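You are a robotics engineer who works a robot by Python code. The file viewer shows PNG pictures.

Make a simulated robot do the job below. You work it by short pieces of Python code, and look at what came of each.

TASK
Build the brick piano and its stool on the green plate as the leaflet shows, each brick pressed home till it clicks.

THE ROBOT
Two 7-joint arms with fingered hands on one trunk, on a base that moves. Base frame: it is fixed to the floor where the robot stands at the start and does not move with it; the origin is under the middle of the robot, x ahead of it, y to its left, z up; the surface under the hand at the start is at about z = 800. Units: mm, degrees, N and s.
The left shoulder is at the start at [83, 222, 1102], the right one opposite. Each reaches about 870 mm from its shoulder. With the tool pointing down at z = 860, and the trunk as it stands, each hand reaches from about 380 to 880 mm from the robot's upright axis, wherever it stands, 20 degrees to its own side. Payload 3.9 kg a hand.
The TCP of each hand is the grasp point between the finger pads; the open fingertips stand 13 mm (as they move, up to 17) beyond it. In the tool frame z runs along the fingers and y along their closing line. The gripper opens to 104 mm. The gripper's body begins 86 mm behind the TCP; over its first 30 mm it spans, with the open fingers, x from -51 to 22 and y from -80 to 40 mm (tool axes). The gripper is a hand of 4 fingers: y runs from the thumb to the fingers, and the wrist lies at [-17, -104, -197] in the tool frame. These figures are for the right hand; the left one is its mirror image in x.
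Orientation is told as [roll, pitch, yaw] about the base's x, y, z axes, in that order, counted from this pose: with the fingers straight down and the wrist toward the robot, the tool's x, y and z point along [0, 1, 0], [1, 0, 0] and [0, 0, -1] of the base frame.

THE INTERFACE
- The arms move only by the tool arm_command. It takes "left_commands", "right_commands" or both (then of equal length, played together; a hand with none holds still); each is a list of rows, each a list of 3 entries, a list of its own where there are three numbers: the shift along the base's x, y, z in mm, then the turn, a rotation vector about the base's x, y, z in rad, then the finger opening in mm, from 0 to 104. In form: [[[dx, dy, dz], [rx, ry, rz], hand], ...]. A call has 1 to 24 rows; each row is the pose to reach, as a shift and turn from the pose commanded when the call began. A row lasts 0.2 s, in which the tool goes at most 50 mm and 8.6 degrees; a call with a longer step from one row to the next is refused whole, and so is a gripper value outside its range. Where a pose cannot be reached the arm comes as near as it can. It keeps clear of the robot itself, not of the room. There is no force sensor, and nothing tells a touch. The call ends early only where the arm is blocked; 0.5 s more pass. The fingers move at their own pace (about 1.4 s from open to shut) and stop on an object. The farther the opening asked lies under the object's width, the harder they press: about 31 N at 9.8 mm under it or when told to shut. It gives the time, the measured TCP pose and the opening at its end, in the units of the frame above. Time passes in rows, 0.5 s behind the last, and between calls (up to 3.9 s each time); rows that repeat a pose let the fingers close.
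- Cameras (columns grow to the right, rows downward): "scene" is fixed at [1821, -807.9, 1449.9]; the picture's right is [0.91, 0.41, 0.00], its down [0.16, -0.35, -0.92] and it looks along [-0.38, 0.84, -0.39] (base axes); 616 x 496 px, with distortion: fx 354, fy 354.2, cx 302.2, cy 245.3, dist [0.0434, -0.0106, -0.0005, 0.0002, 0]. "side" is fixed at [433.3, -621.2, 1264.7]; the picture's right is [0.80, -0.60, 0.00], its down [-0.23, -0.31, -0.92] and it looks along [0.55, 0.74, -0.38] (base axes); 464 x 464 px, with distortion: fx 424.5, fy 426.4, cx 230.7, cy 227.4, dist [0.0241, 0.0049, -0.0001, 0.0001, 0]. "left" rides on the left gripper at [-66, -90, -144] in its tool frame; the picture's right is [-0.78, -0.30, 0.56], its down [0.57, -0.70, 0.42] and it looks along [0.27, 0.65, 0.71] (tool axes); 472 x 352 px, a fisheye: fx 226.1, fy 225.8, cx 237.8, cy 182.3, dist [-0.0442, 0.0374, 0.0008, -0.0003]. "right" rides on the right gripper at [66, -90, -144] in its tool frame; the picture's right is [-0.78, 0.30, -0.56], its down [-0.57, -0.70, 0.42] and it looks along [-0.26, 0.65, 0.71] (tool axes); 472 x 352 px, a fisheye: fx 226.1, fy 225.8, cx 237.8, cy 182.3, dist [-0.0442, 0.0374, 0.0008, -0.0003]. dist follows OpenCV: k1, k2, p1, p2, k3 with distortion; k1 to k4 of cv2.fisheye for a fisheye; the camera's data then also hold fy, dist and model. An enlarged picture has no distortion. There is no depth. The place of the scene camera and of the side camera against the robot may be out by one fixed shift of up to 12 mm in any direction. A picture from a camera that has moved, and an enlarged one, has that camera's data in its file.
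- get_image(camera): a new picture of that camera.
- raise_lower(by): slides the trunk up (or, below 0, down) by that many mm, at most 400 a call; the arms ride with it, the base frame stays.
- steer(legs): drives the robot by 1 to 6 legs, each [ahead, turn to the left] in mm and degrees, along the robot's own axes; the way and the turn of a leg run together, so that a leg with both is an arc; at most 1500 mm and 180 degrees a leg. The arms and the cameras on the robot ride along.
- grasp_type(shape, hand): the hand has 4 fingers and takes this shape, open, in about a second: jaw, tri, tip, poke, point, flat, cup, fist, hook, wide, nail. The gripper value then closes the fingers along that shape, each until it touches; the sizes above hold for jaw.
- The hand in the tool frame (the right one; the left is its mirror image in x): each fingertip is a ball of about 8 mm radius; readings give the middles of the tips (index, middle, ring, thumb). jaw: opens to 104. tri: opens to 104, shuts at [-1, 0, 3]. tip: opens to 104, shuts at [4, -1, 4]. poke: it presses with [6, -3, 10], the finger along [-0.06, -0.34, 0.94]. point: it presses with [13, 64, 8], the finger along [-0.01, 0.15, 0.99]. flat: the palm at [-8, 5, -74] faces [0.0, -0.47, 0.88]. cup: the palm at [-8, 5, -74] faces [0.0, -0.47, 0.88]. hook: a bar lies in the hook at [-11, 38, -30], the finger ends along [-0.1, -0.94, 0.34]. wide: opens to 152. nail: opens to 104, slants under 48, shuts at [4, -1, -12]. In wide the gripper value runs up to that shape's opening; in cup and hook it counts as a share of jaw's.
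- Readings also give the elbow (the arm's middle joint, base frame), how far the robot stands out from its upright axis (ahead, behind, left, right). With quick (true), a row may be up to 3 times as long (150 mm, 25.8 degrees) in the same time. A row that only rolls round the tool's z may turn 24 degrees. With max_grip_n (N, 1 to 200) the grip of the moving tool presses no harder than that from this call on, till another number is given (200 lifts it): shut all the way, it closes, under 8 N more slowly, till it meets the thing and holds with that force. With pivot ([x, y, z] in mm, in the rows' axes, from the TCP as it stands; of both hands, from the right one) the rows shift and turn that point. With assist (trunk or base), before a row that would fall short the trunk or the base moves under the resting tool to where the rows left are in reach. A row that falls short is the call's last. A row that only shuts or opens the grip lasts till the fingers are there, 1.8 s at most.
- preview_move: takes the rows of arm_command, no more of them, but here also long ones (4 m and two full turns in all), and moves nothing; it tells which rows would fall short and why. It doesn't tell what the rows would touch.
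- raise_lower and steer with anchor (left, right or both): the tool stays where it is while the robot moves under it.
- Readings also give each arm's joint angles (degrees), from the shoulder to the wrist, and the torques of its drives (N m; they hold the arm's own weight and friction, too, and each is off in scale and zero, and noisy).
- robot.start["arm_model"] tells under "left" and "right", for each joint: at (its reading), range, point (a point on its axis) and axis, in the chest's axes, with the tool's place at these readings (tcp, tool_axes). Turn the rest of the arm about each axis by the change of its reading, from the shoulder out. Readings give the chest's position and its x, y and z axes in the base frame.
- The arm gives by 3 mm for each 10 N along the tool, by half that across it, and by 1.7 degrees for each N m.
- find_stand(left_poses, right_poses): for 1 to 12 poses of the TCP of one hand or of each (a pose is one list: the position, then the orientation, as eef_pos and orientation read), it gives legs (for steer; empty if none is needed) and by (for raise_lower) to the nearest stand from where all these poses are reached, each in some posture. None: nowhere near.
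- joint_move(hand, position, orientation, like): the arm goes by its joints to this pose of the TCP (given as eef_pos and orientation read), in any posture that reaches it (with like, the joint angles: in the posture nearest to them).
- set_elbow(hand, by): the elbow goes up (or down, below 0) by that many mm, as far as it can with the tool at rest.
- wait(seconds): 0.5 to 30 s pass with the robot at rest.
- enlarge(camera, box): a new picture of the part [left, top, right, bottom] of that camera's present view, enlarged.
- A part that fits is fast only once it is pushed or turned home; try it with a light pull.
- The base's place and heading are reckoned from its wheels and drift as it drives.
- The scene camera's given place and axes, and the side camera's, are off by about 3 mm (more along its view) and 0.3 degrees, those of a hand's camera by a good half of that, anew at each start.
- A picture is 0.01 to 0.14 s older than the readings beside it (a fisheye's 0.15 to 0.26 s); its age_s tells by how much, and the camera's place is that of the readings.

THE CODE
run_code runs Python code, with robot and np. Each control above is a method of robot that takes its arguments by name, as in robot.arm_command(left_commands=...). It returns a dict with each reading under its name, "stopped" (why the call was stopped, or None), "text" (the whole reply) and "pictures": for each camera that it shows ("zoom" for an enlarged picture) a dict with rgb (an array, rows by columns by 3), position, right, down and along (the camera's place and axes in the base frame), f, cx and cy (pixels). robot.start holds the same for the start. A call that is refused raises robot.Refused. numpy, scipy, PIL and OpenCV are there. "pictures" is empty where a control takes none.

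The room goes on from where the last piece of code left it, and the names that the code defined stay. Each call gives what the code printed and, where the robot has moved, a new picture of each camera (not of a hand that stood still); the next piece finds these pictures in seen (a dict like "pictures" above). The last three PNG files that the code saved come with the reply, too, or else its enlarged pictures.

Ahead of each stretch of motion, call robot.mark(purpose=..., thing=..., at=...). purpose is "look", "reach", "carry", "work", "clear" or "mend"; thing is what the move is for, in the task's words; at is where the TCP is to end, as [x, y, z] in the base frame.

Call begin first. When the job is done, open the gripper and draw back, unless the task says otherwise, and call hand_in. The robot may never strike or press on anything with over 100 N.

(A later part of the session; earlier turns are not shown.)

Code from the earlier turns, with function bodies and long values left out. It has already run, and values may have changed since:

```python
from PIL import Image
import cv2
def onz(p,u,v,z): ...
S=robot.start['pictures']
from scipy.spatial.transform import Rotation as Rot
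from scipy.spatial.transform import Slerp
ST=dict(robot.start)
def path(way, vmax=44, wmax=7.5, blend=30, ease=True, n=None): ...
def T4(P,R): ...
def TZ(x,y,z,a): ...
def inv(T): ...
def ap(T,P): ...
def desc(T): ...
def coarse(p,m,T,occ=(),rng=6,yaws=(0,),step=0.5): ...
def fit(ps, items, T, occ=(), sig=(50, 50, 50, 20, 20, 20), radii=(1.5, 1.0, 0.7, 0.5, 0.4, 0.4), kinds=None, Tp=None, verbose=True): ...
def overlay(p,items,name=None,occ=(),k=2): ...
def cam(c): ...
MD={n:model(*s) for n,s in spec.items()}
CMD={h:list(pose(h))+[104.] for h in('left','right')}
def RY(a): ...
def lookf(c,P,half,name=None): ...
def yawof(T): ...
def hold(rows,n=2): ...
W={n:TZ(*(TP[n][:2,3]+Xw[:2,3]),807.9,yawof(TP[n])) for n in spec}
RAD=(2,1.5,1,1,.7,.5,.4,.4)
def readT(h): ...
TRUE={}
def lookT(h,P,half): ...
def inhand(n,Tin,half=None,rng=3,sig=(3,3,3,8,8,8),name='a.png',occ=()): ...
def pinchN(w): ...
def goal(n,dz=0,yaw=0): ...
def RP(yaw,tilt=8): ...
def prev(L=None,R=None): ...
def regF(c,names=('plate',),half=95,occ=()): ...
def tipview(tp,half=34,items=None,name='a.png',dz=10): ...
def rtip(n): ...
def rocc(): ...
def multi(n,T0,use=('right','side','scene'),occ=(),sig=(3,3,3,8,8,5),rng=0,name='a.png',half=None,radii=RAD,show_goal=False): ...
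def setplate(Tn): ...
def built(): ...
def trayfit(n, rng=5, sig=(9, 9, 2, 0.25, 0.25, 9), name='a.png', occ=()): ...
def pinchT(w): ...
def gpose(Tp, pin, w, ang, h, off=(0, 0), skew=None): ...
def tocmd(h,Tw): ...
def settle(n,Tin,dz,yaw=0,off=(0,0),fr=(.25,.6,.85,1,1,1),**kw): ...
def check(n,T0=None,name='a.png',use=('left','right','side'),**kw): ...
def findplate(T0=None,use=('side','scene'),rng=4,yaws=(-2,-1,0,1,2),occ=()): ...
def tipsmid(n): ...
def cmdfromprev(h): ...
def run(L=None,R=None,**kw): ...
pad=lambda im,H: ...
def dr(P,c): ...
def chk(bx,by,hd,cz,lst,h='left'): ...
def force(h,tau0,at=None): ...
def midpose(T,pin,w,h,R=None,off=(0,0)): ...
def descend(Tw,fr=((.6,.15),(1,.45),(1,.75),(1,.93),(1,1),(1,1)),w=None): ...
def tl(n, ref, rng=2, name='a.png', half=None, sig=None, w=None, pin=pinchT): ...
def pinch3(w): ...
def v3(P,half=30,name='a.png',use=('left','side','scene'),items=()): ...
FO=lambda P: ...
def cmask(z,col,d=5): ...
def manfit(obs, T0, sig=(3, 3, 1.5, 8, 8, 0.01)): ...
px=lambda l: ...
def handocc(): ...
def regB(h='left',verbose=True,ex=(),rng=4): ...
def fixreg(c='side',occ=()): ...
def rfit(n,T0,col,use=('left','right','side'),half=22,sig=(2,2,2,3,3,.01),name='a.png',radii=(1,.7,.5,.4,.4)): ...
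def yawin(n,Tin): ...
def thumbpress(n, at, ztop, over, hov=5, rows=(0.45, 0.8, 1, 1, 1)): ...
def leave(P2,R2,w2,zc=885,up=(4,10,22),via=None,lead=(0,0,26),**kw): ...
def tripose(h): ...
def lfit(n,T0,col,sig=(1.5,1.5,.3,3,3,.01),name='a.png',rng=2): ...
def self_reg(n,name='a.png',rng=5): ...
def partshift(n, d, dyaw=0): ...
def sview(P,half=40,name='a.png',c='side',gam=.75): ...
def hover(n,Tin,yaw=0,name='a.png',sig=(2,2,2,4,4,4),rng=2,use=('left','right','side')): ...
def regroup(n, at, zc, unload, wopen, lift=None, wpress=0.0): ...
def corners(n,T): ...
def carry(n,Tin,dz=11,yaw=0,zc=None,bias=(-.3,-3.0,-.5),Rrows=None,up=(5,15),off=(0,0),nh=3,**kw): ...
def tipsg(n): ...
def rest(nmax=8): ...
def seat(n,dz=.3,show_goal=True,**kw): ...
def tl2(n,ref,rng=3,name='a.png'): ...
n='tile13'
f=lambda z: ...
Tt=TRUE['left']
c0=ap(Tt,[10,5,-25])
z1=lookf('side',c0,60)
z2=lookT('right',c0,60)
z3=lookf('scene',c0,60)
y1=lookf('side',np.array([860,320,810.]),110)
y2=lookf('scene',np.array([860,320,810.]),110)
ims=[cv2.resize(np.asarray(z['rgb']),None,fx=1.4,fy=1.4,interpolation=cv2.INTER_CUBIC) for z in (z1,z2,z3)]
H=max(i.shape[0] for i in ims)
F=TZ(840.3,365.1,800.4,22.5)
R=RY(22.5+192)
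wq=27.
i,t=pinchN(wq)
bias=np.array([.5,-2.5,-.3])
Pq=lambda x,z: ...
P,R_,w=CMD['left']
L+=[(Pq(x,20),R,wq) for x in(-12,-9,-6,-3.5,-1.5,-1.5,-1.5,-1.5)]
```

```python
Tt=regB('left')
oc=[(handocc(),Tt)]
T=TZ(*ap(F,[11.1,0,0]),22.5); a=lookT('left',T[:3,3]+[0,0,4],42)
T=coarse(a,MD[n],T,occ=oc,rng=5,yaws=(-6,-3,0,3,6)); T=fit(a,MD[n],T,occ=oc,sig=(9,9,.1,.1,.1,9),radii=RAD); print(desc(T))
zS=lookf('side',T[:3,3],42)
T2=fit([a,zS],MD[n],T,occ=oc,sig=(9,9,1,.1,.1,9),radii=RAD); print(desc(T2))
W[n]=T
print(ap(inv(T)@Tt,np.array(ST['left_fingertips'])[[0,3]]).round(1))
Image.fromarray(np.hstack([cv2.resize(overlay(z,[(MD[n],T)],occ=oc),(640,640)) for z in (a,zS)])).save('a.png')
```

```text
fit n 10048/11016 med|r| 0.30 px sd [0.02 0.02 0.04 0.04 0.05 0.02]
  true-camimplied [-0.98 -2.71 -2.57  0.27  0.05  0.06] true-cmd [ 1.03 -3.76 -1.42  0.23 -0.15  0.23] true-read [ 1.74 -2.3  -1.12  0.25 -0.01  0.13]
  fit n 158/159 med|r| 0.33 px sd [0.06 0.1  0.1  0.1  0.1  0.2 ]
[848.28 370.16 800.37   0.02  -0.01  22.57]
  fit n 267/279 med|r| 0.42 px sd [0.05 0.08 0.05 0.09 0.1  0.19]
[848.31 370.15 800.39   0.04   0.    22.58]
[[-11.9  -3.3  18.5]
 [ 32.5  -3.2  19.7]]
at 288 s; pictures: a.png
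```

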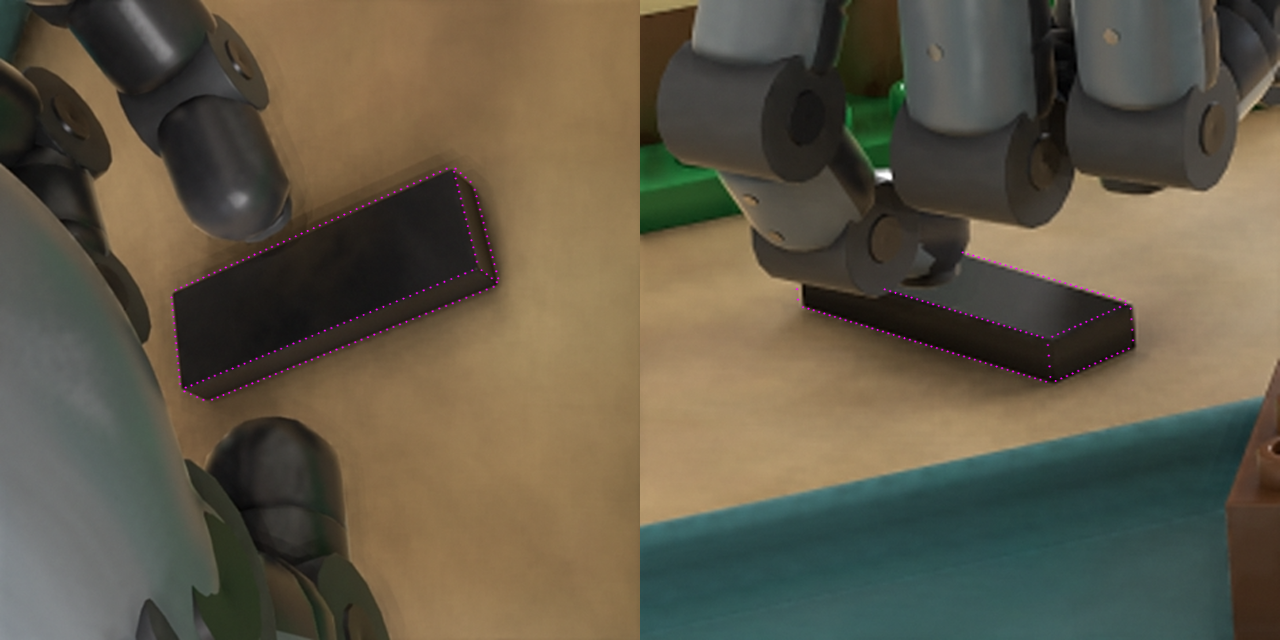

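```python
R=RY(yawof(W[n])+192); Pt=W[n][:3,3]-R@np.array([-4.4,-1.0,0]); Pt[2]=800.4+7.8-12.2
Tw=T4(Pt,R); print(ap(inv(W[n])@Tw,np.array(ST['left_fingertips'])[[0,3]]).round(1))
L=descend(Tw,fr=((.5,.05),(.9,.25),(1,.55),(1,.85),(1,1),(1,1),(1,1),(1,1)),w=24.)
assert prev(L)
robot.mark(purpose='reach',thing='long black tile',at=[float(x) for x in L[-1][0]])
tau0=np.array(ST['left_joint torques'])
run(L)
print(force('left',tau0))
Tt=regB('left'); print(ap(inv(W[n])@Tt,np.array(ST['left_fingertips'])[[0,3]]).round(1))
S['side']=cam('side');S['scene']=cam('scene');cam('right'); regB('right',False)
v3(W[n][:3,3]+[0,0,8],40,items=[(MD[n],W[n])],use=('left','side','right'))
```

```text
[[-22.9   0.1   7.8]
 [ 21.5   0.2   8.8]]
step [-11.5  -1.1 -10.8]
every row is in reach
left meas [849.  370.1 797.7] -cmd [0.1 0.4 0.3] [-0.   0.   0.1] w 24.0 24.7 tips [-9.1, 19.7, -10.8] [-1.0, -21.8, -13.8] t 289.7
[ 3.4 -3.9  2.8]
  fit n 10100/10755 med|r| 0.29 px sd [0.02 0.02 0.04 0.04 0.04 0.02]
  true-camimplied [-1.09 -2.53 -1.46  0.19 -0.1   0.03] true-cmd [ 0.57 -3.11 -0.44  0.23 -0.27  0.04] true-read [ 0.49 -3.47 -0.72  0.26 -0.31 -0.02]
[[-21.4   1.2   7.4]
 [ 20.9   1.7  10.4]]
at 290 s; pictures: scene, left, side, a.png
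```

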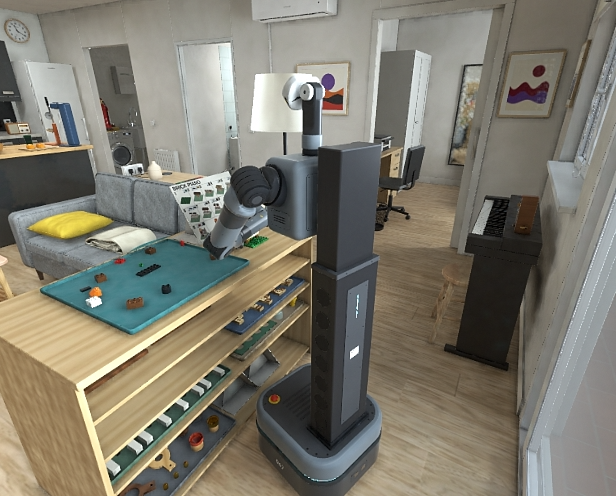

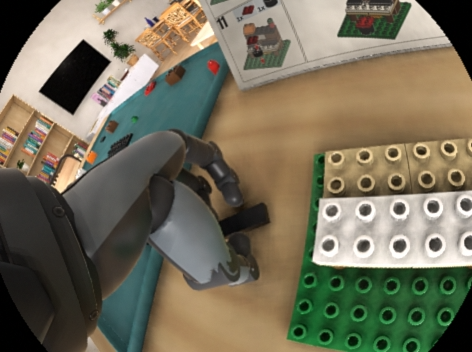

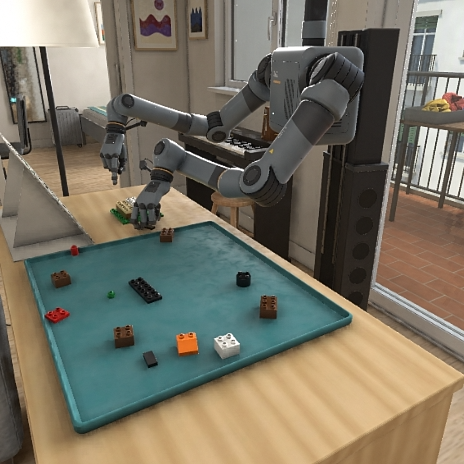

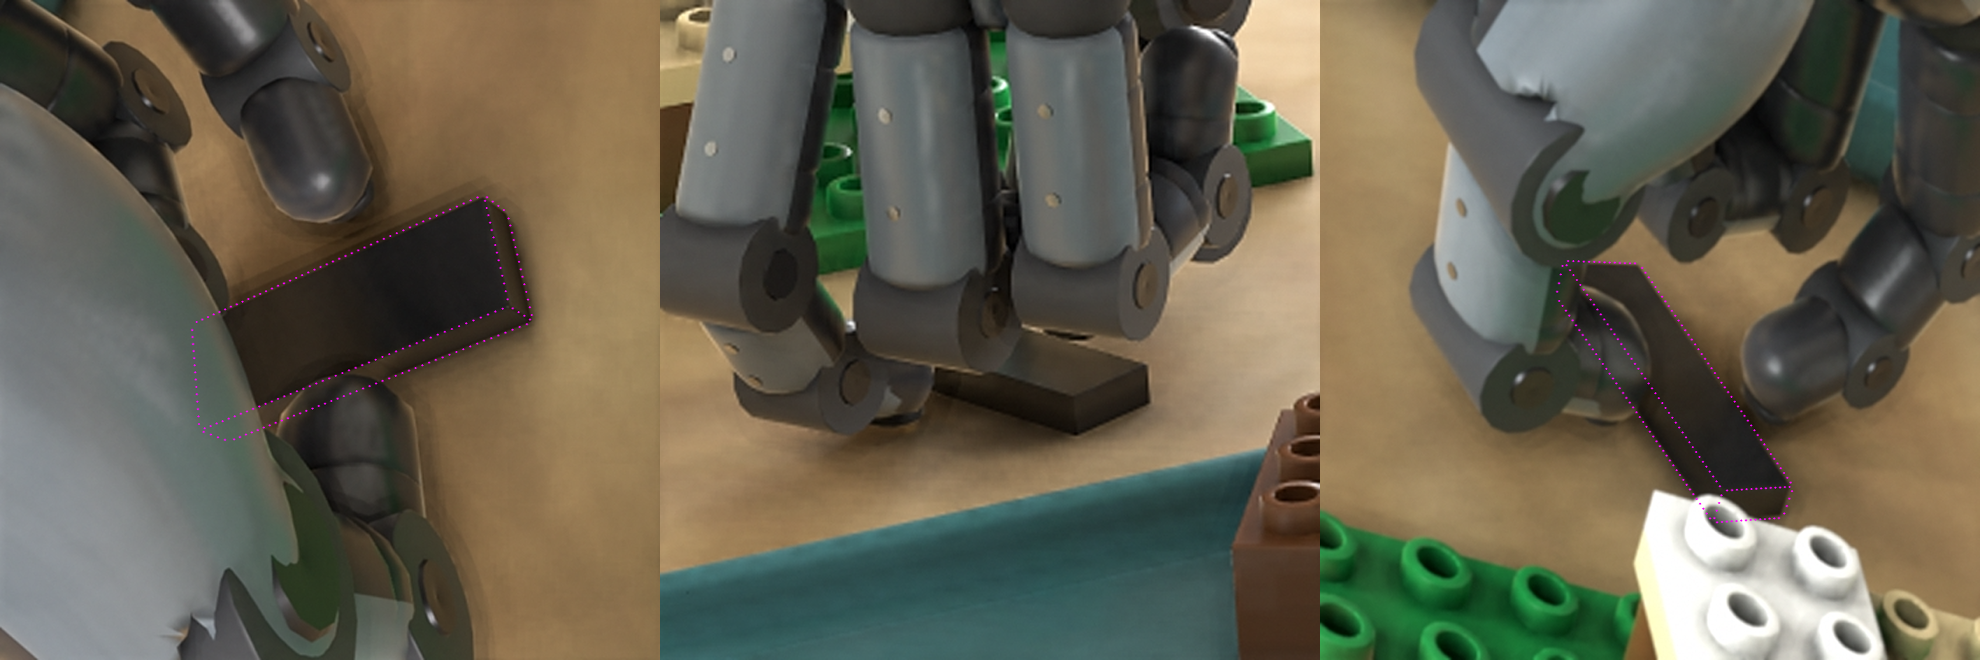

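```python
P,R_,w=CMD['left']
L=[(P+[0,-.5,-1.2],R_,24.)]+[(P+[0,-.5,-1.2],R_,0.)]*7
run(L,max_grip_n=5)
print(ST['left_fingertips'])
Tt=regB('left')
Tin=inhand(n,inv(Tt)@W[n],name=None)
S['side']=cam('side');S['scene']=cam('scene');cam('right'); regB('right',False)
v3(W[n][:3,3]+[0,0,8],36,items=[(MD[n],Tt@Tin)],use=('left','side','right'))
```

```text
left meas [848.6 367.6 796.7] -cmd [-0.3 -1.6  0.5] [-0.   0.   0.1] w 0.0 9.7 tips [-8.3, 10.2, -10.7] [-0.8, -15.8, -14.3] t 291.9
[[-8.3, 10.2, -10.7], [10.9, -2.8, -55.5], [29.3, -5.5, -62.4], [-0.8, -15.8, -14.3]]
  fit n 9956/10650 med|r| 0.31 px sd [0.02 0.02 0.05 0.04 0.05 0.02]
  true-camimplied [ 0.56 -2.42 -0.78  0.15 -0.11  0.04] true-cmd [ 0.99 -3.36  0.38  0.2  -0.32  0.04] true-read [ 1.31 -1.72 -0.1   0.22 -0.36 -0.03]
  fit n 86/92 med|r| 0.13 px sd [0.44 0.58 1.04 0.92 1.04 0.59]
tile13 [849.27 369.26 797.91  -0.64   0.1   21.66] slip in tool axes [ 1.3  -0.3   2.47 -0.25  0.62  0.91] tips [[-12.5, 2.4, 9.4], [14.5, 0.8, 13.1]]
at 292 s; pictures: scene, left, side, a.png
```

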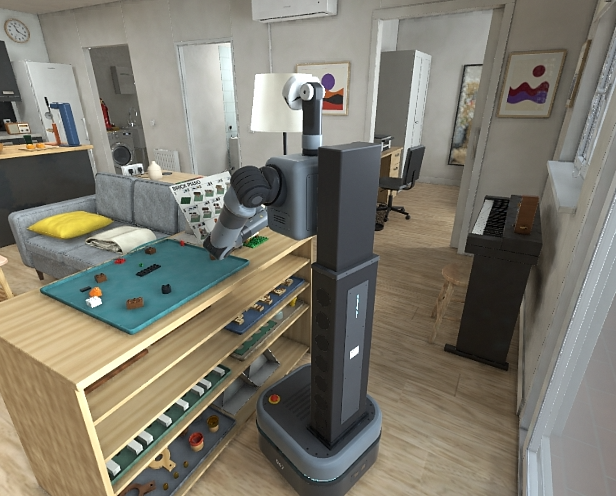

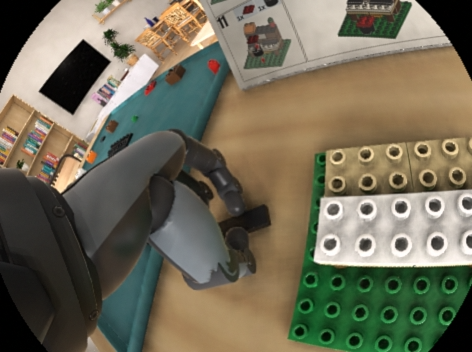

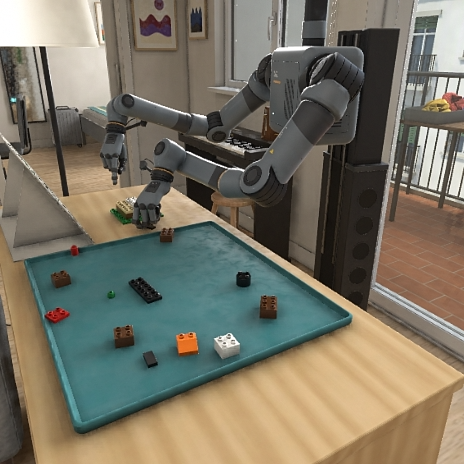

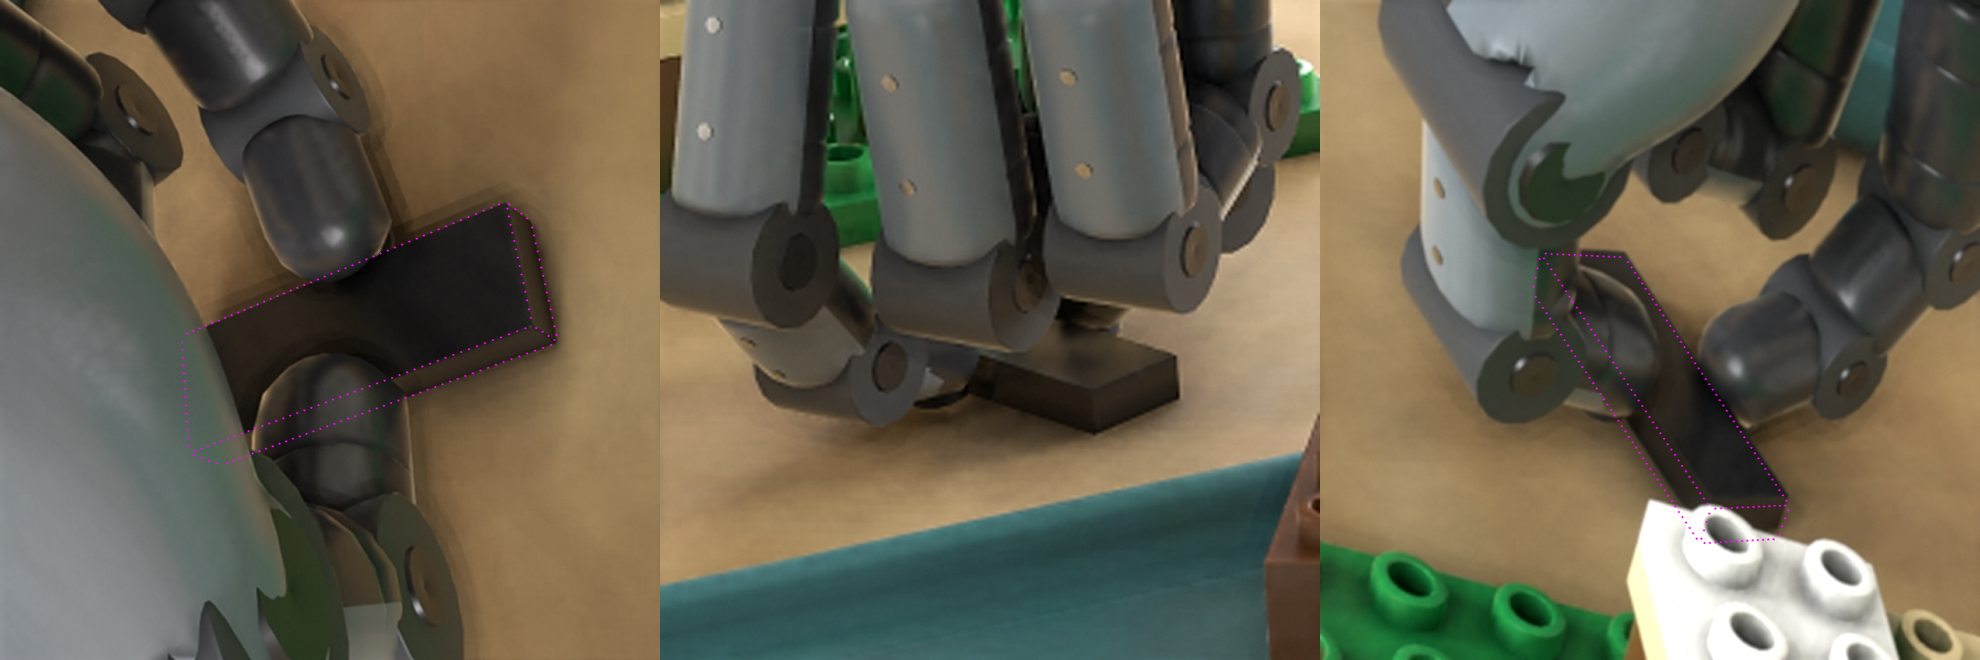

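```python
TinA=inv(Tt)@W[n]; TinB=Tin.copy()
P,R_,w=CMD['left']
robot.mark(purpose='carry',thing='long black tile',at=[float(x) for x in goal(n,3)[:3,3]])
L=[(P+[0,0,z],R_,0.) for z in (2,6,12,16,16,16,16)]
run(L)
print(ST['left_fingertips'])
Tt=regB('left')
S['side']=cam('side');S['scene']=cam('scene');cam('right'); regB('right',False)
v3(W[n][:3,3]+[0,0,20],36,items=[(MD[n],Tt@TinA)],use=('left','side','right'))
```

```text
left meas [849.  368.  812.3] -cmd [ 0.1 -1.2  0.1] [-0.   0.   0.1] w 0.0 7.0 tips [-8.3, 9.8, -10.6] [0.3, -15.8, -12.7] t 293.4
[[-8.3, 9.8, -10.6], [11.0, -3.0, -56.9], [30.4, -4.2, -62.4], [0.3, -15.8, -12.7]]
  fit n 11255/11928 med|r| 0.29 px sd [0.01 0.02 0.04 0.04 0.04 0.02]
  true-camimplied [-0.28 -2.13 -2.76  0.33 -0.07 -0.02] true-cmd [ 0.78 -3.26 -0.93  0.28 -0.16  0.04] true-read [ 0.7  -2.02 -1.01  0.3  -0.2  -0.02]
at 293 s; pictures: scene, left, side, a.png
```

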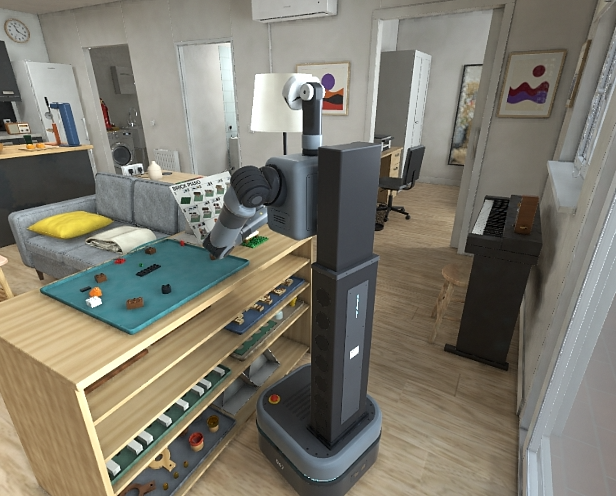

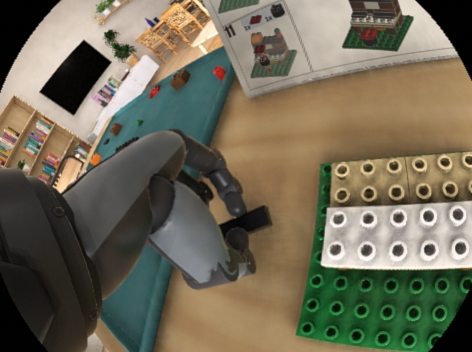

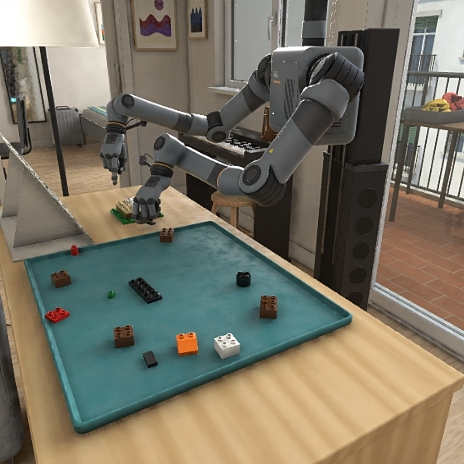

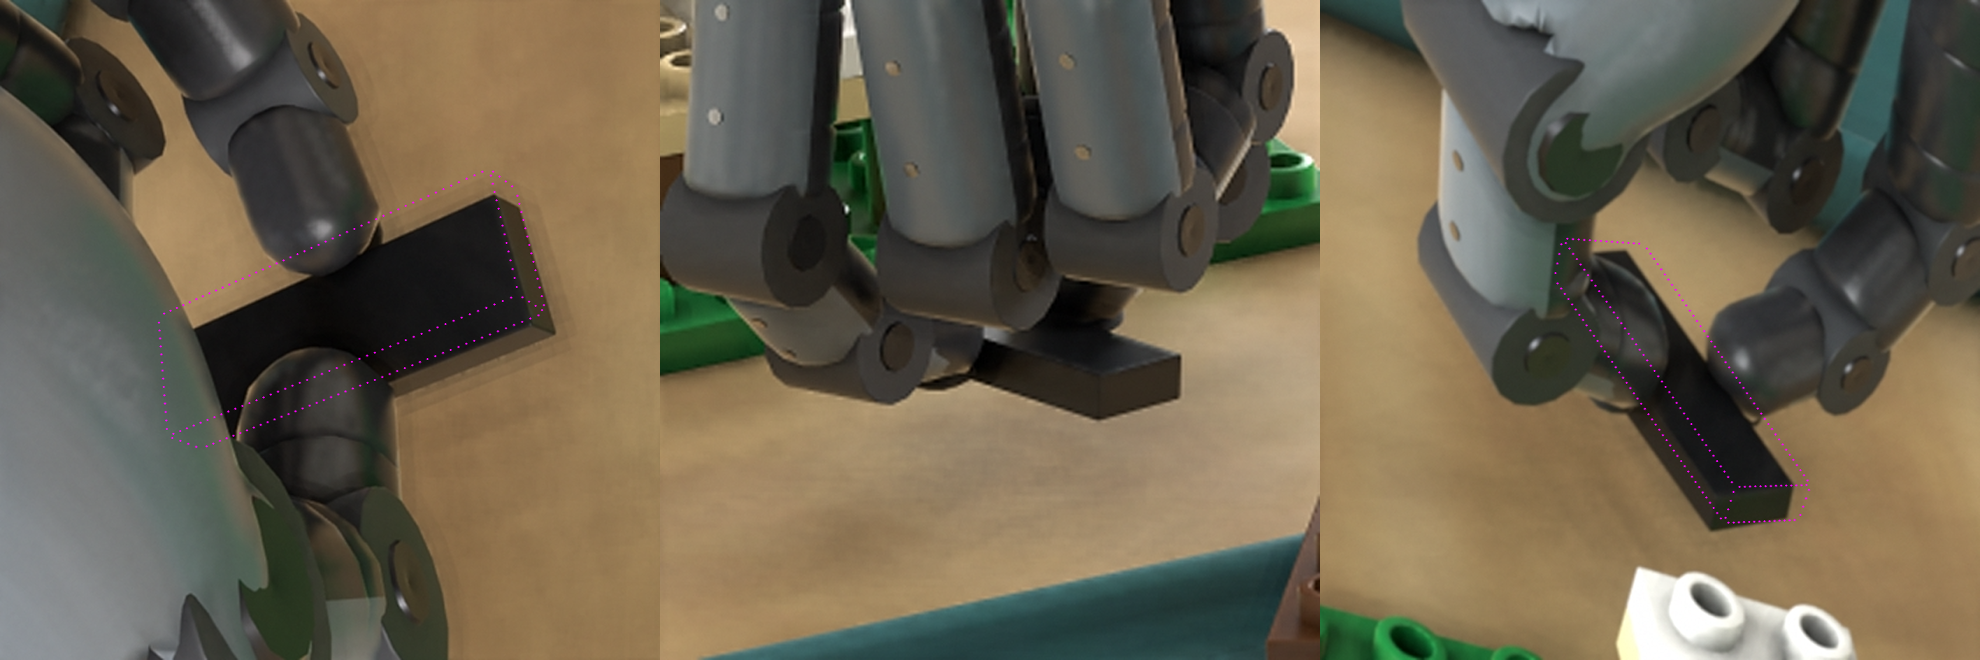

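```python
Tin=inhand(n,TinA@T4([1.5,0,-1],Rot.from_euler('y',8,degrees=True).as_matrix()),name=None,sig=(2,2,1,8,8,8))
T=multi(n,Tt@Tin,use=('left','right','side'),occ=built(),sig=(2,2,2,8,8,8),name='a.png')
print(desc(T)); Tin=inv(Tt)@T; print(ap(inv(Tin),np.array(ST['left_fingertips'])[[0,3]]).round(1), desc(inv(TZ(0,0,0,22.5))@T))
```

```text
fit n 92/96 med|r| 0.19 px sd [0.37 0.48 0.81 0.94 1.15 0.58]
tile13 [850.25 370.63 813.24  -0.09   5.89  23.32] slip in tool axes [ 0.61 -0.53  0.83  2.13  0.67 -0.75] tips [[-14.4, 2.2, 7.2], [12.0, -1.4, 12.1]]
  fit n 258/295 med|r| 0.65 px sd [0.08 0.13 0.07 0.3  0.5  0.24]
tile13 in goal frame [  -1.13 -142.23  -25.1     2.14    6.35   23.7 ]
[850.24 371.19 813.66   2.14   6.33  22.73]
[[-14.6   1.8   6.6]
 [ 11.8  -1.3  11.8]] [927.57  17.56 813.66   2.14   6.33   0.23]
at 293 s; pictures: a.png
```

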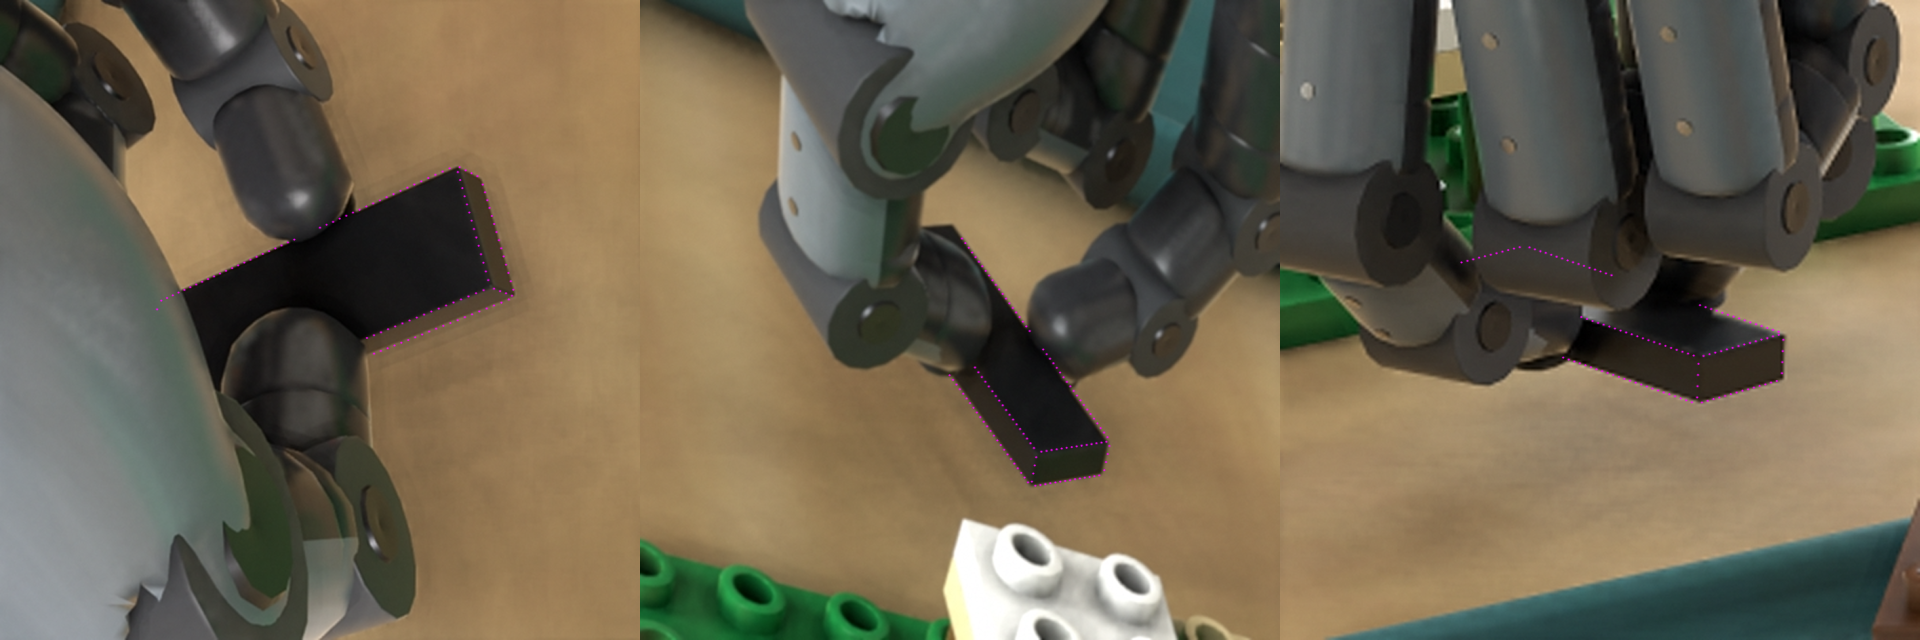

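```python
Tw=goal(n,10)@inv(Tin); P,R_,w=CMD['left']; Rc=Tw[:3,:3]@TRUE['left'][:3,:3].T@R_; Pc=Tw[:3,3]-np.array([.3,-3.0,-.3])
Rm=Slerp([0,1],Rot.from_matrix([R_,Rc]))
L=path([(P,R_,w),(P+[0,8,38],Rm(.15).as_matrix(),w),(Pc+[0,-25,8],Rc,w),(Pc,Rc,w)],vmax=22,wmax=4,blend=14)
L=hold(L,3); print(len(L),[np.round(l[0]).tolist() for l in L]); assert prev(L)
run(L)
print(ST['left_fingertips'])
Tin=hover(n,Tin)
```

```text
13 [[849.0, 371.0, 822.0], [849.0, 376.0, 841.0], [849.0, 390.0, 851.0], [850.0, 410.0, 852.0], [850.0, 430.0, 852.0], [850.0, 450.0, 853.0], [851.0, 470.0, 854.0], [851.0, 490.0, 853.0], [851.0, 506.0, 849.0], [851.0, 512.0, 847.0], [851.0, 512.0, 847.0], [851.0, 512.0, 847.0], [851.0, 512.0, 847.0]]
every row is in reach
left meas [849.3 512.8 846.8] -cmd [-1.8  1.1  0.2] [0.1 0.2 0.2] w 0.0 6.9 tips [-8.3, 9.8, -10.6] [0.3, -15.8, -12.7] t 296.1
[[-8.3, 9.8, -10.6], [11.0, -3.0, -56.9], [30.4, -4.2, -62.4], [0.3, -15.8, -12.7]]
  fit n 5582/6718 med|r| 0.27 px sd [0.02 0.03 0.06 0.05 0.05 0.02]
  true-camimplied [ 2.2  -3.49 -1.84  0.16 -0.09  0.1 ] true-cmd [-0.28 -3.29  0.35  0.3  -0.01  0.35] true-read [ 1.56 -4.38  0.19  0.15 -0.17  0.15]
  fit n 91/96 med|r| 0.28 px sd [0.43 0.4  0.94 1.1  0.96 0.52]
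tile13 [852.31 512.2  847.57  -1.26   0.93  -0.45] slip in tool axes [ 0.6   1.19  1.8  -0.94  1.18 -0.42] tips [[-13.9, 2.5, 8.4], [12.5, -0.8, 13.8]]
left only [-1.43 -1.19  8.78 -1.28  0.95  0.52]
  fit n 265/292 med|r| 0.61 px sd [0.08 0.13 0.08 0.27 0.56 0.19]
tile13 in goal frame [-0.8  -0.42 10.2  -0.54  0.26  0.33]
at 296 s; pictures: scene, left, side, a.png
```

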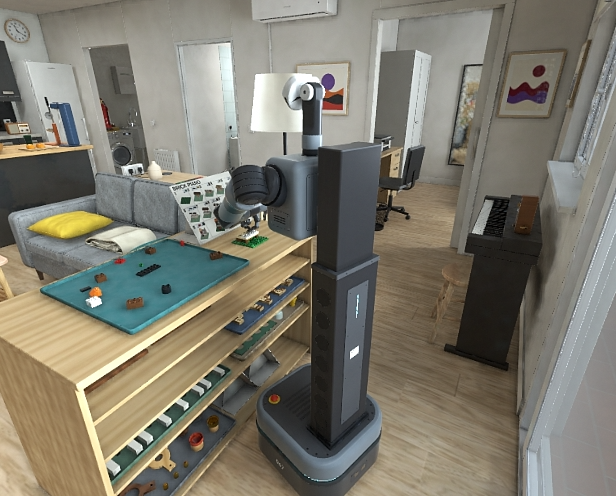

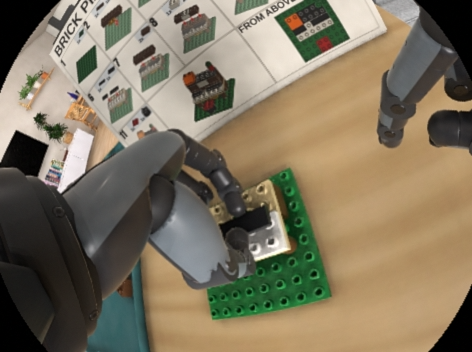

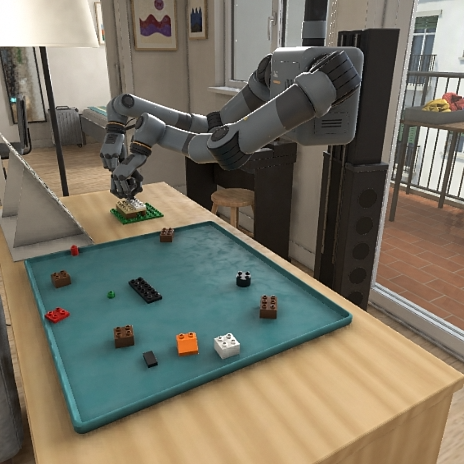

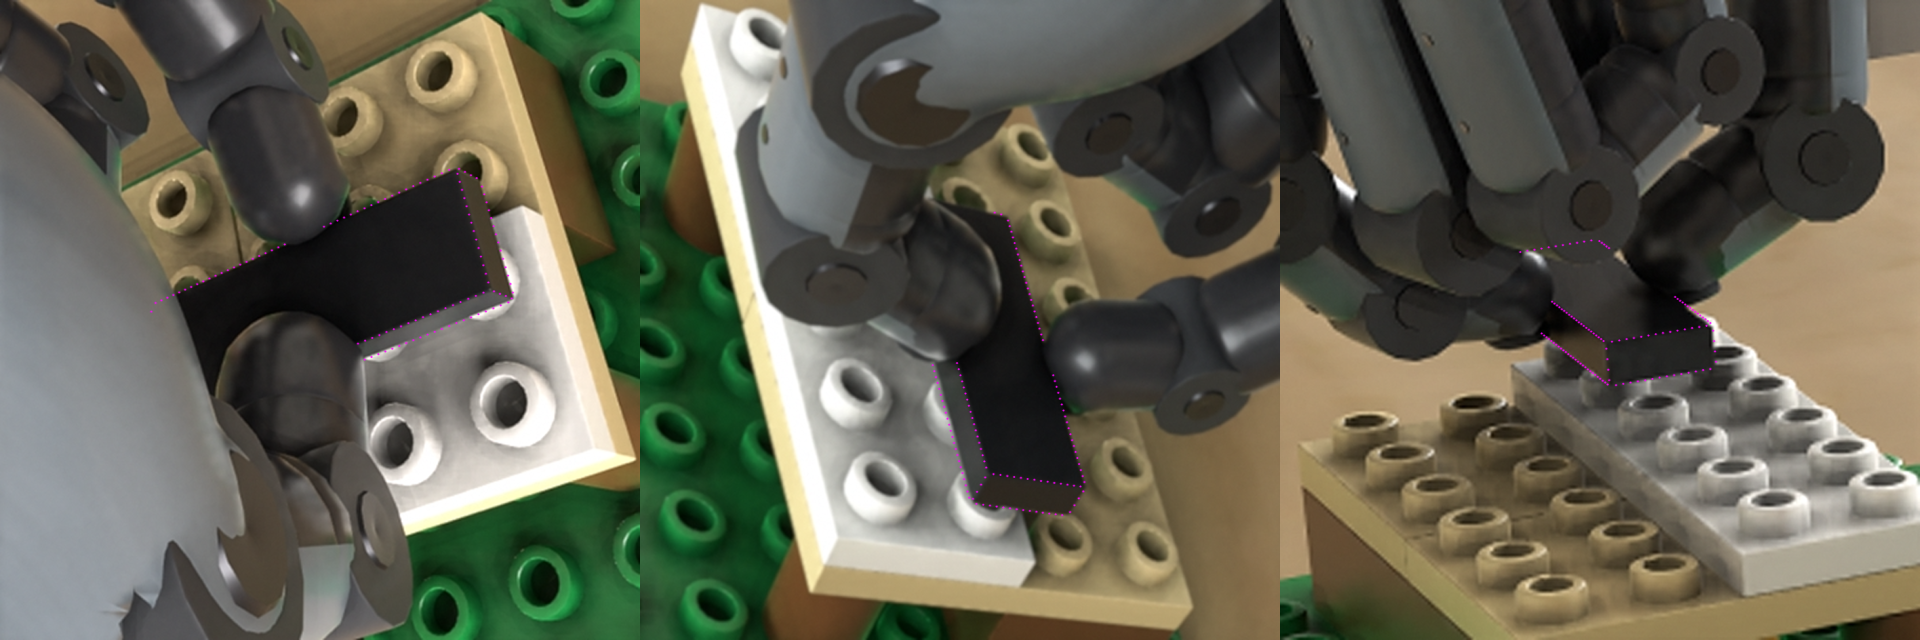

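```python
settle(n,Tin,4.8)
Tin=hover(n,Tin)
```

```text
step [ 0.8   0.44 -5.45]
left meas [851.4 512.4 841.6] -cmd [-0.5  0.3  0.4] [-0.1 -0.1  0. ] w 0.0 6.9 tips [-8.3, 9.8, -10.6] [0.3, -15.8, -12.7] t 297.4
  fit n 5395/6717 med|r| 0.28 px sd [0.02 0.03 0.06 0.05 0.05 0.02]
  true-camimplied [ 0.76 -2.87 -1.42  0.05  0.16  0.07] true-cmd [ 0.52 -2.46 -0.03 -0.05 -0.04  0.13] true-read [ 1.06 -2.71 -0.44  0.04  0.08  0.08]
  fit n 90/96 med|r| 0.28 px sd [0.44 0.38 0.97 1.05 0.97 0.51]
tile13 [853.98 513.4  841.85  -1.37   0.38  -0.92] slip in tool axes [ 0.61  0.86  1.3  -0.62  0.91 -0.4 ] tips [[-13.9, 2.6, 8.4], [12.5, -0.8, 13.6]]
left only [ 0.23  0.04  3.06 -1.39  0.4   0.05]
  fit n 264/294 med|r| 0.66 px sd [0.09 0.15 0.09 0.32 0.56 0.2 ]
tile13 in goal frame [ 0.8   0.86  4.55 -0.22  0.26 -0.2 ]
at 297 s; pictures: scene, left, side, a.png
```

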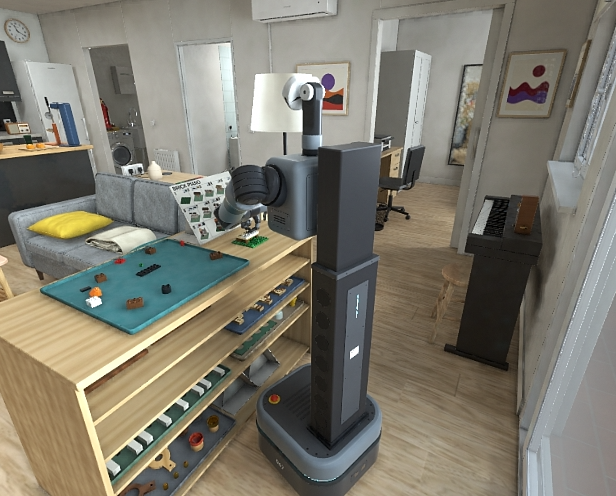

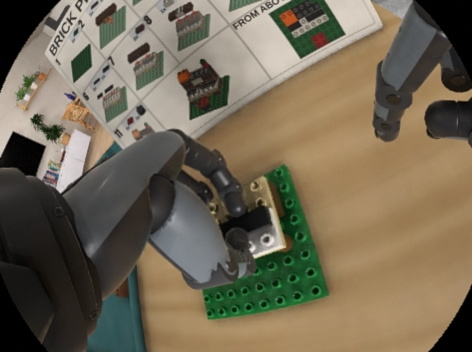

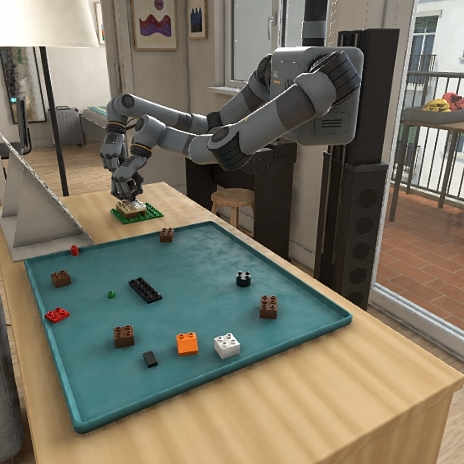

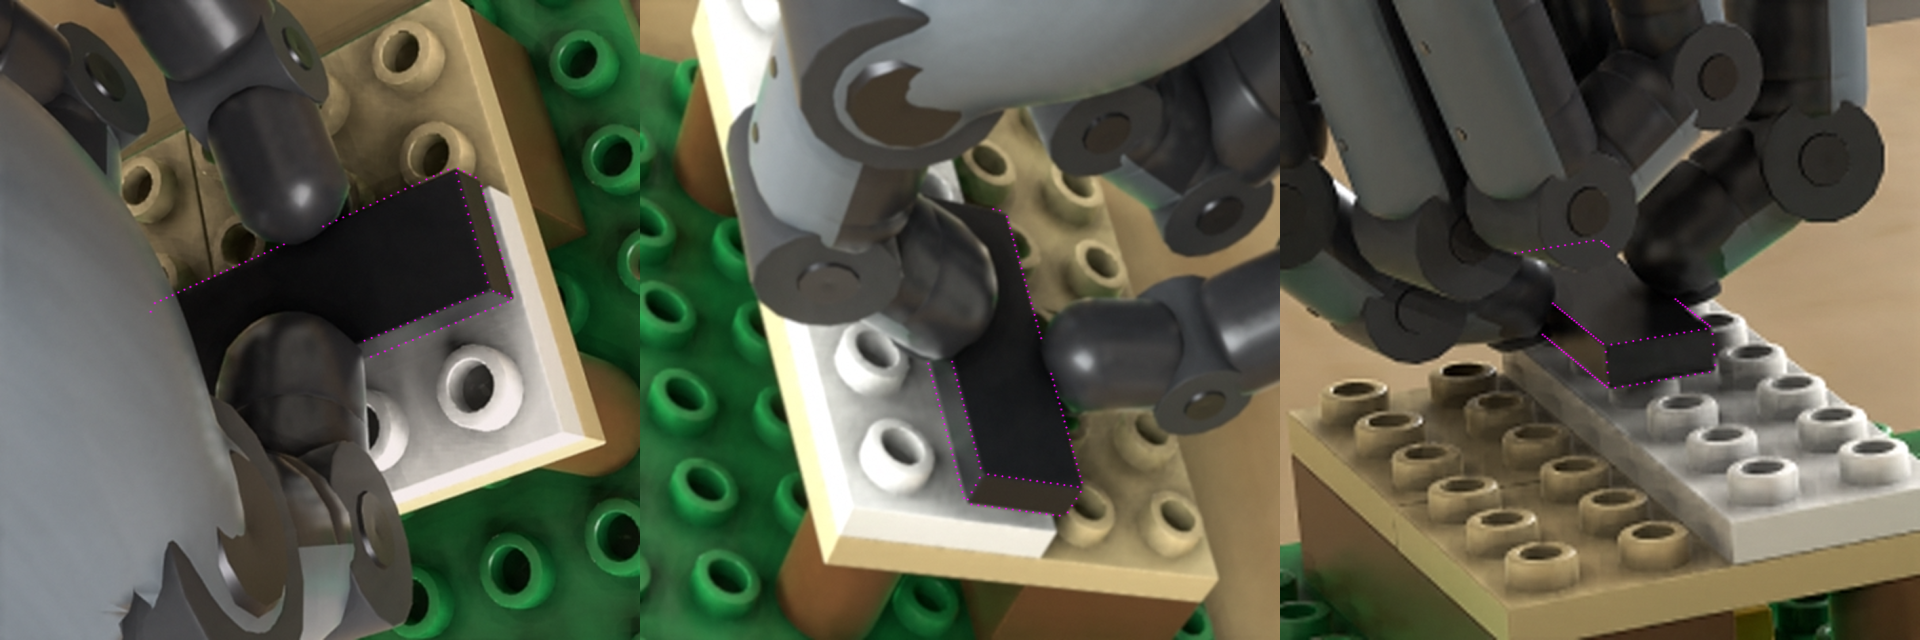

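```python
P,R_,w=CMD['left']; d=np.array([-.7,-.7,0])
tau0=np.array(ST['left_joint torques'])
L=[(P+d+[0,0,z],R_,w) for z in (0,-.7,-1.7,-2.7,-3.5,-3.5,-3.5,-3.5)]
run(L); print(force('left',tau0)); print(ST['left_fingertips'])
Tin=hover(n,Tin)
```

```text
left meas [850.6 512.2 838.8] -cmd [-0.6  0.8  1.1] [ 0.1  0.  -0. ] w 0.0 8.5 tips [-7.7, 9.0, -12.2] [-1.1, -17.0, -13.2] t 299.1
[-0.5  0.3  5.1]
[[-7.7, 9.0, -12.2], [11.0, -3.0, -56.9], [30.4, -4.2, -62.4], [-1.1, -17.0, -13.2]]
  fit n 5261/6525 med|r| 0.28 px sd [0.02 0.03 0.06 0.05 0.05 0.02]
  true-camimplied [ 0.75 -3.17 -2.1   0.15  0.01 -0.13] true-cmd [ 0.   -2.99  1.39  0.09  0.05 -0.05] true-read [ 0.64 -3.74  0.27 -0.01  0.04 -0.02]
  fit n 89/94 med|r| 0.21 px sd [0.45 0.39 0.97 1.03 0.97 0.51]
tile13 [853.27 512.7  840.27  -0.63   1.06   0.01] slip in tool axes [ 0.19  0.25  0.98 -0.75  0.27 -1.44] tips [[-13.7, 2.0, 9.4], [12.7, 0.2, 13.8]]
left only [-0.48 -0.67  1.48 -0.65  1.08  0.97]
  fit n 262/288 med|r| 0.59 px sd [0.08 0.14 0.09 0.31 0.55 0.19]
tile13 in goal frame [0.1  0.07 3.02 0.27 1.04 0.84]
at 299 s; pictures: scene, side, a.png
```

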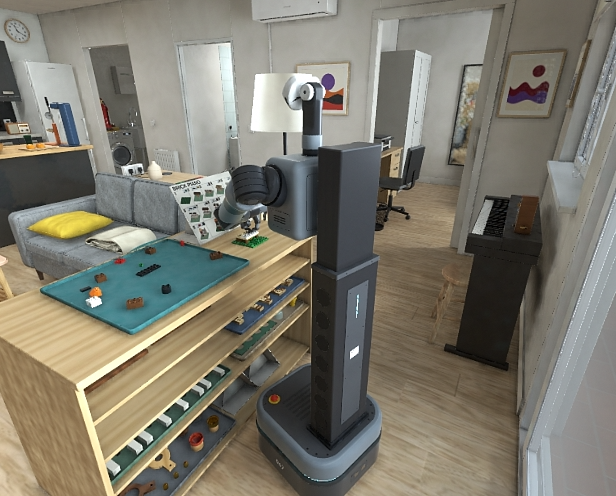

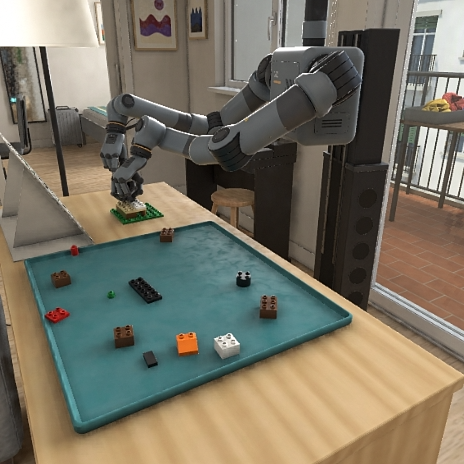

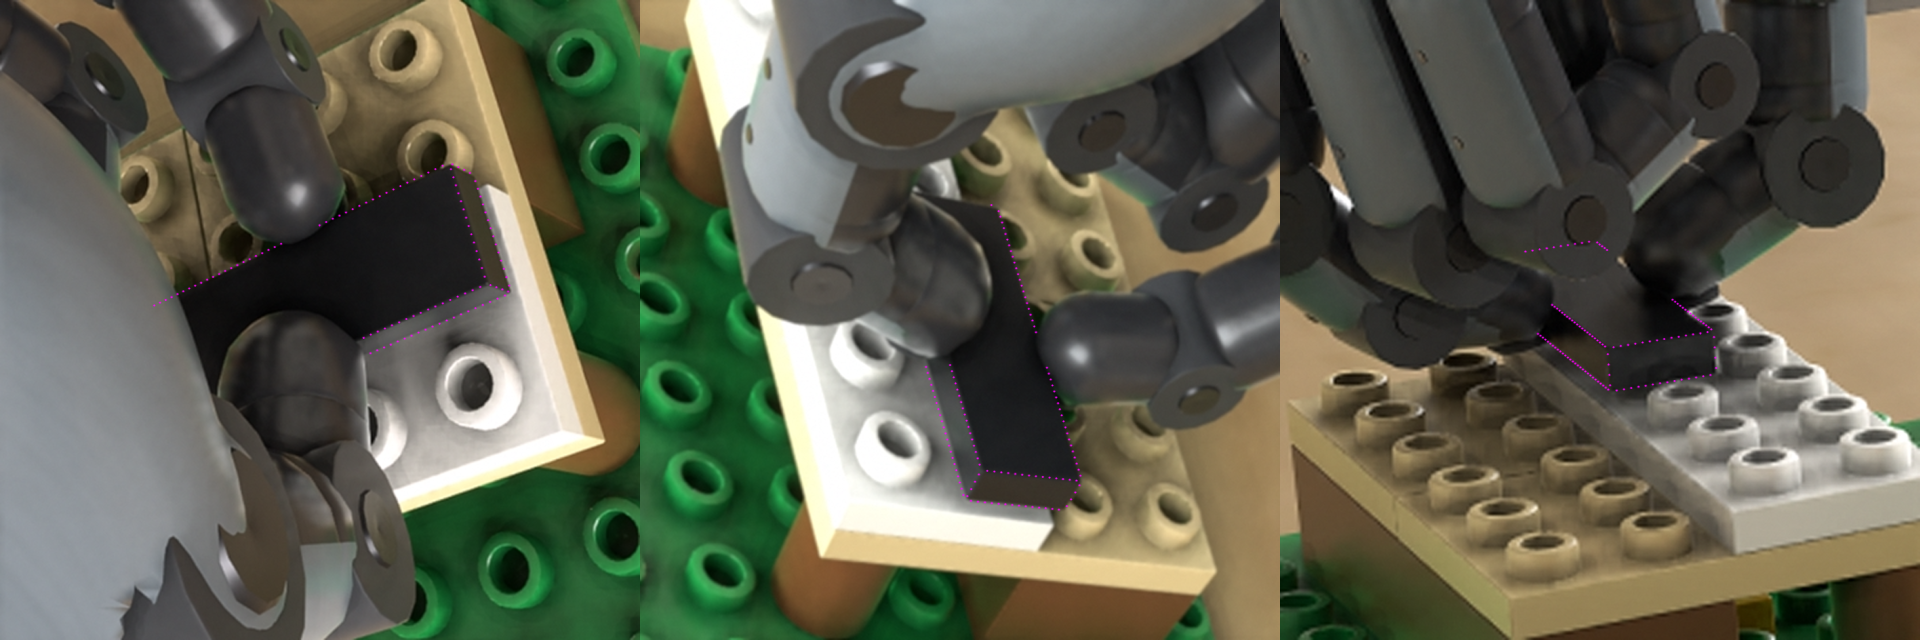

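```python
P,R_,w=CMD['left']; Tt=TRUE['left']
mid=np.array([-4.5,-1.8,-13.9])
Rp=RY(yawof(goal(n))+180+25)@Rot.from_euler('x',-2,degrees=True).as_matrix()
tp=np.array([[-8.1,4.5,-13.4],[-0.9,-8.1,-14.4]]); print((Rp@(tp-mid).T).T.round(1))
Rp=RY(yawof(goal(n))+180+12)@Rot.from_euler('x',-3,degrees=True).as_matrix(); print((Rp@(tp-mid).T).T.round(1))
Pp=ap(goal(n),[0,0,9.4+8.3+3.5])-Rp@mid-np.array([.3,-3,-.3])
print(Pp-P)
sl=Slerp([0,1],Rot.from_matrix([R_,Rp])); s=lambda f:sl(f).as_matrix(); d=Pp-P
L=[(P+[0,0,1],R_,w),(P+[0,0,1.5],R_,14),(P+[0,0,1.5],R_,17),(P+[0,0,3],R_,17),(P+[0,0,d[2]*.7],s(.2),17),(P+[d[0]*.5,d[1]*.5,d[2]+1],s(.6),12),(Pp+[0,0,1],Rp,0),(Pp,Rp,0),(Pp,Rp,0),(Pp,Rp,0),(Pp,Rp,0),(Pp,Rp,0)]
assert prev(L)
robot.mark(purpose='work',thing='long black tile',at=[float(x) for x in Pp-[0,0,10]])
run(L,max_grip_n=10)
T=check(n,goal(n,3),sig=(1,1,3,3,3,1)); tipsg(n)
```

```text
[[-7.2  0.7 -0.3]
 [ 7.2 -0.7  0.3]]
[[-6.9  2.3 -0.2]
 [ 6.9 -2.3  0.2]]
[0.59435163 0.01520883 8.82589155]
every row is in reach
left meas [851.2 511.3 847.6] -cmd [-0.6 -0.2  1.1] [ 0.1  0.1 -0.1] w 0 0.1 tips [-8.0, 2.0, -13.5] [-0.3, -6.4, -13.9] t 302.4
  fit n 6258/7220 med|r| 0.28 px sd [0.02 0.03 0.05 0.04 0.05 0.02]
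  true-camimplied [-0.41 -2.72 -1.26  0.1   0.1  -0.16] true-cmd [ 0.15 -2.92 -0.7   0.14  0.12 -0.14] true-read [ 0.79 -2.76 -1.79  0.06  0.   -0.  ]
  fit n 292/302 med|r| 0.72 px sd [0.09 0.11 0.07 0.26 0.52 0.23]
tile13 in goal frame [ 0.15  0.07  3.05  0.28 -0.13  0.57]
  tips in goal frame [[-4.6, 2.7, 20.6], [5.3, -3.1, 20.5]]
tips [[-4.6, 2.7, 20.6], [7.2, -14.3, 57.7], [5.3, -3.1, 20.5]] mean [ 2.6 -4.9 33. ]
at 302 s; pictures: scene, left, side, a.png
```

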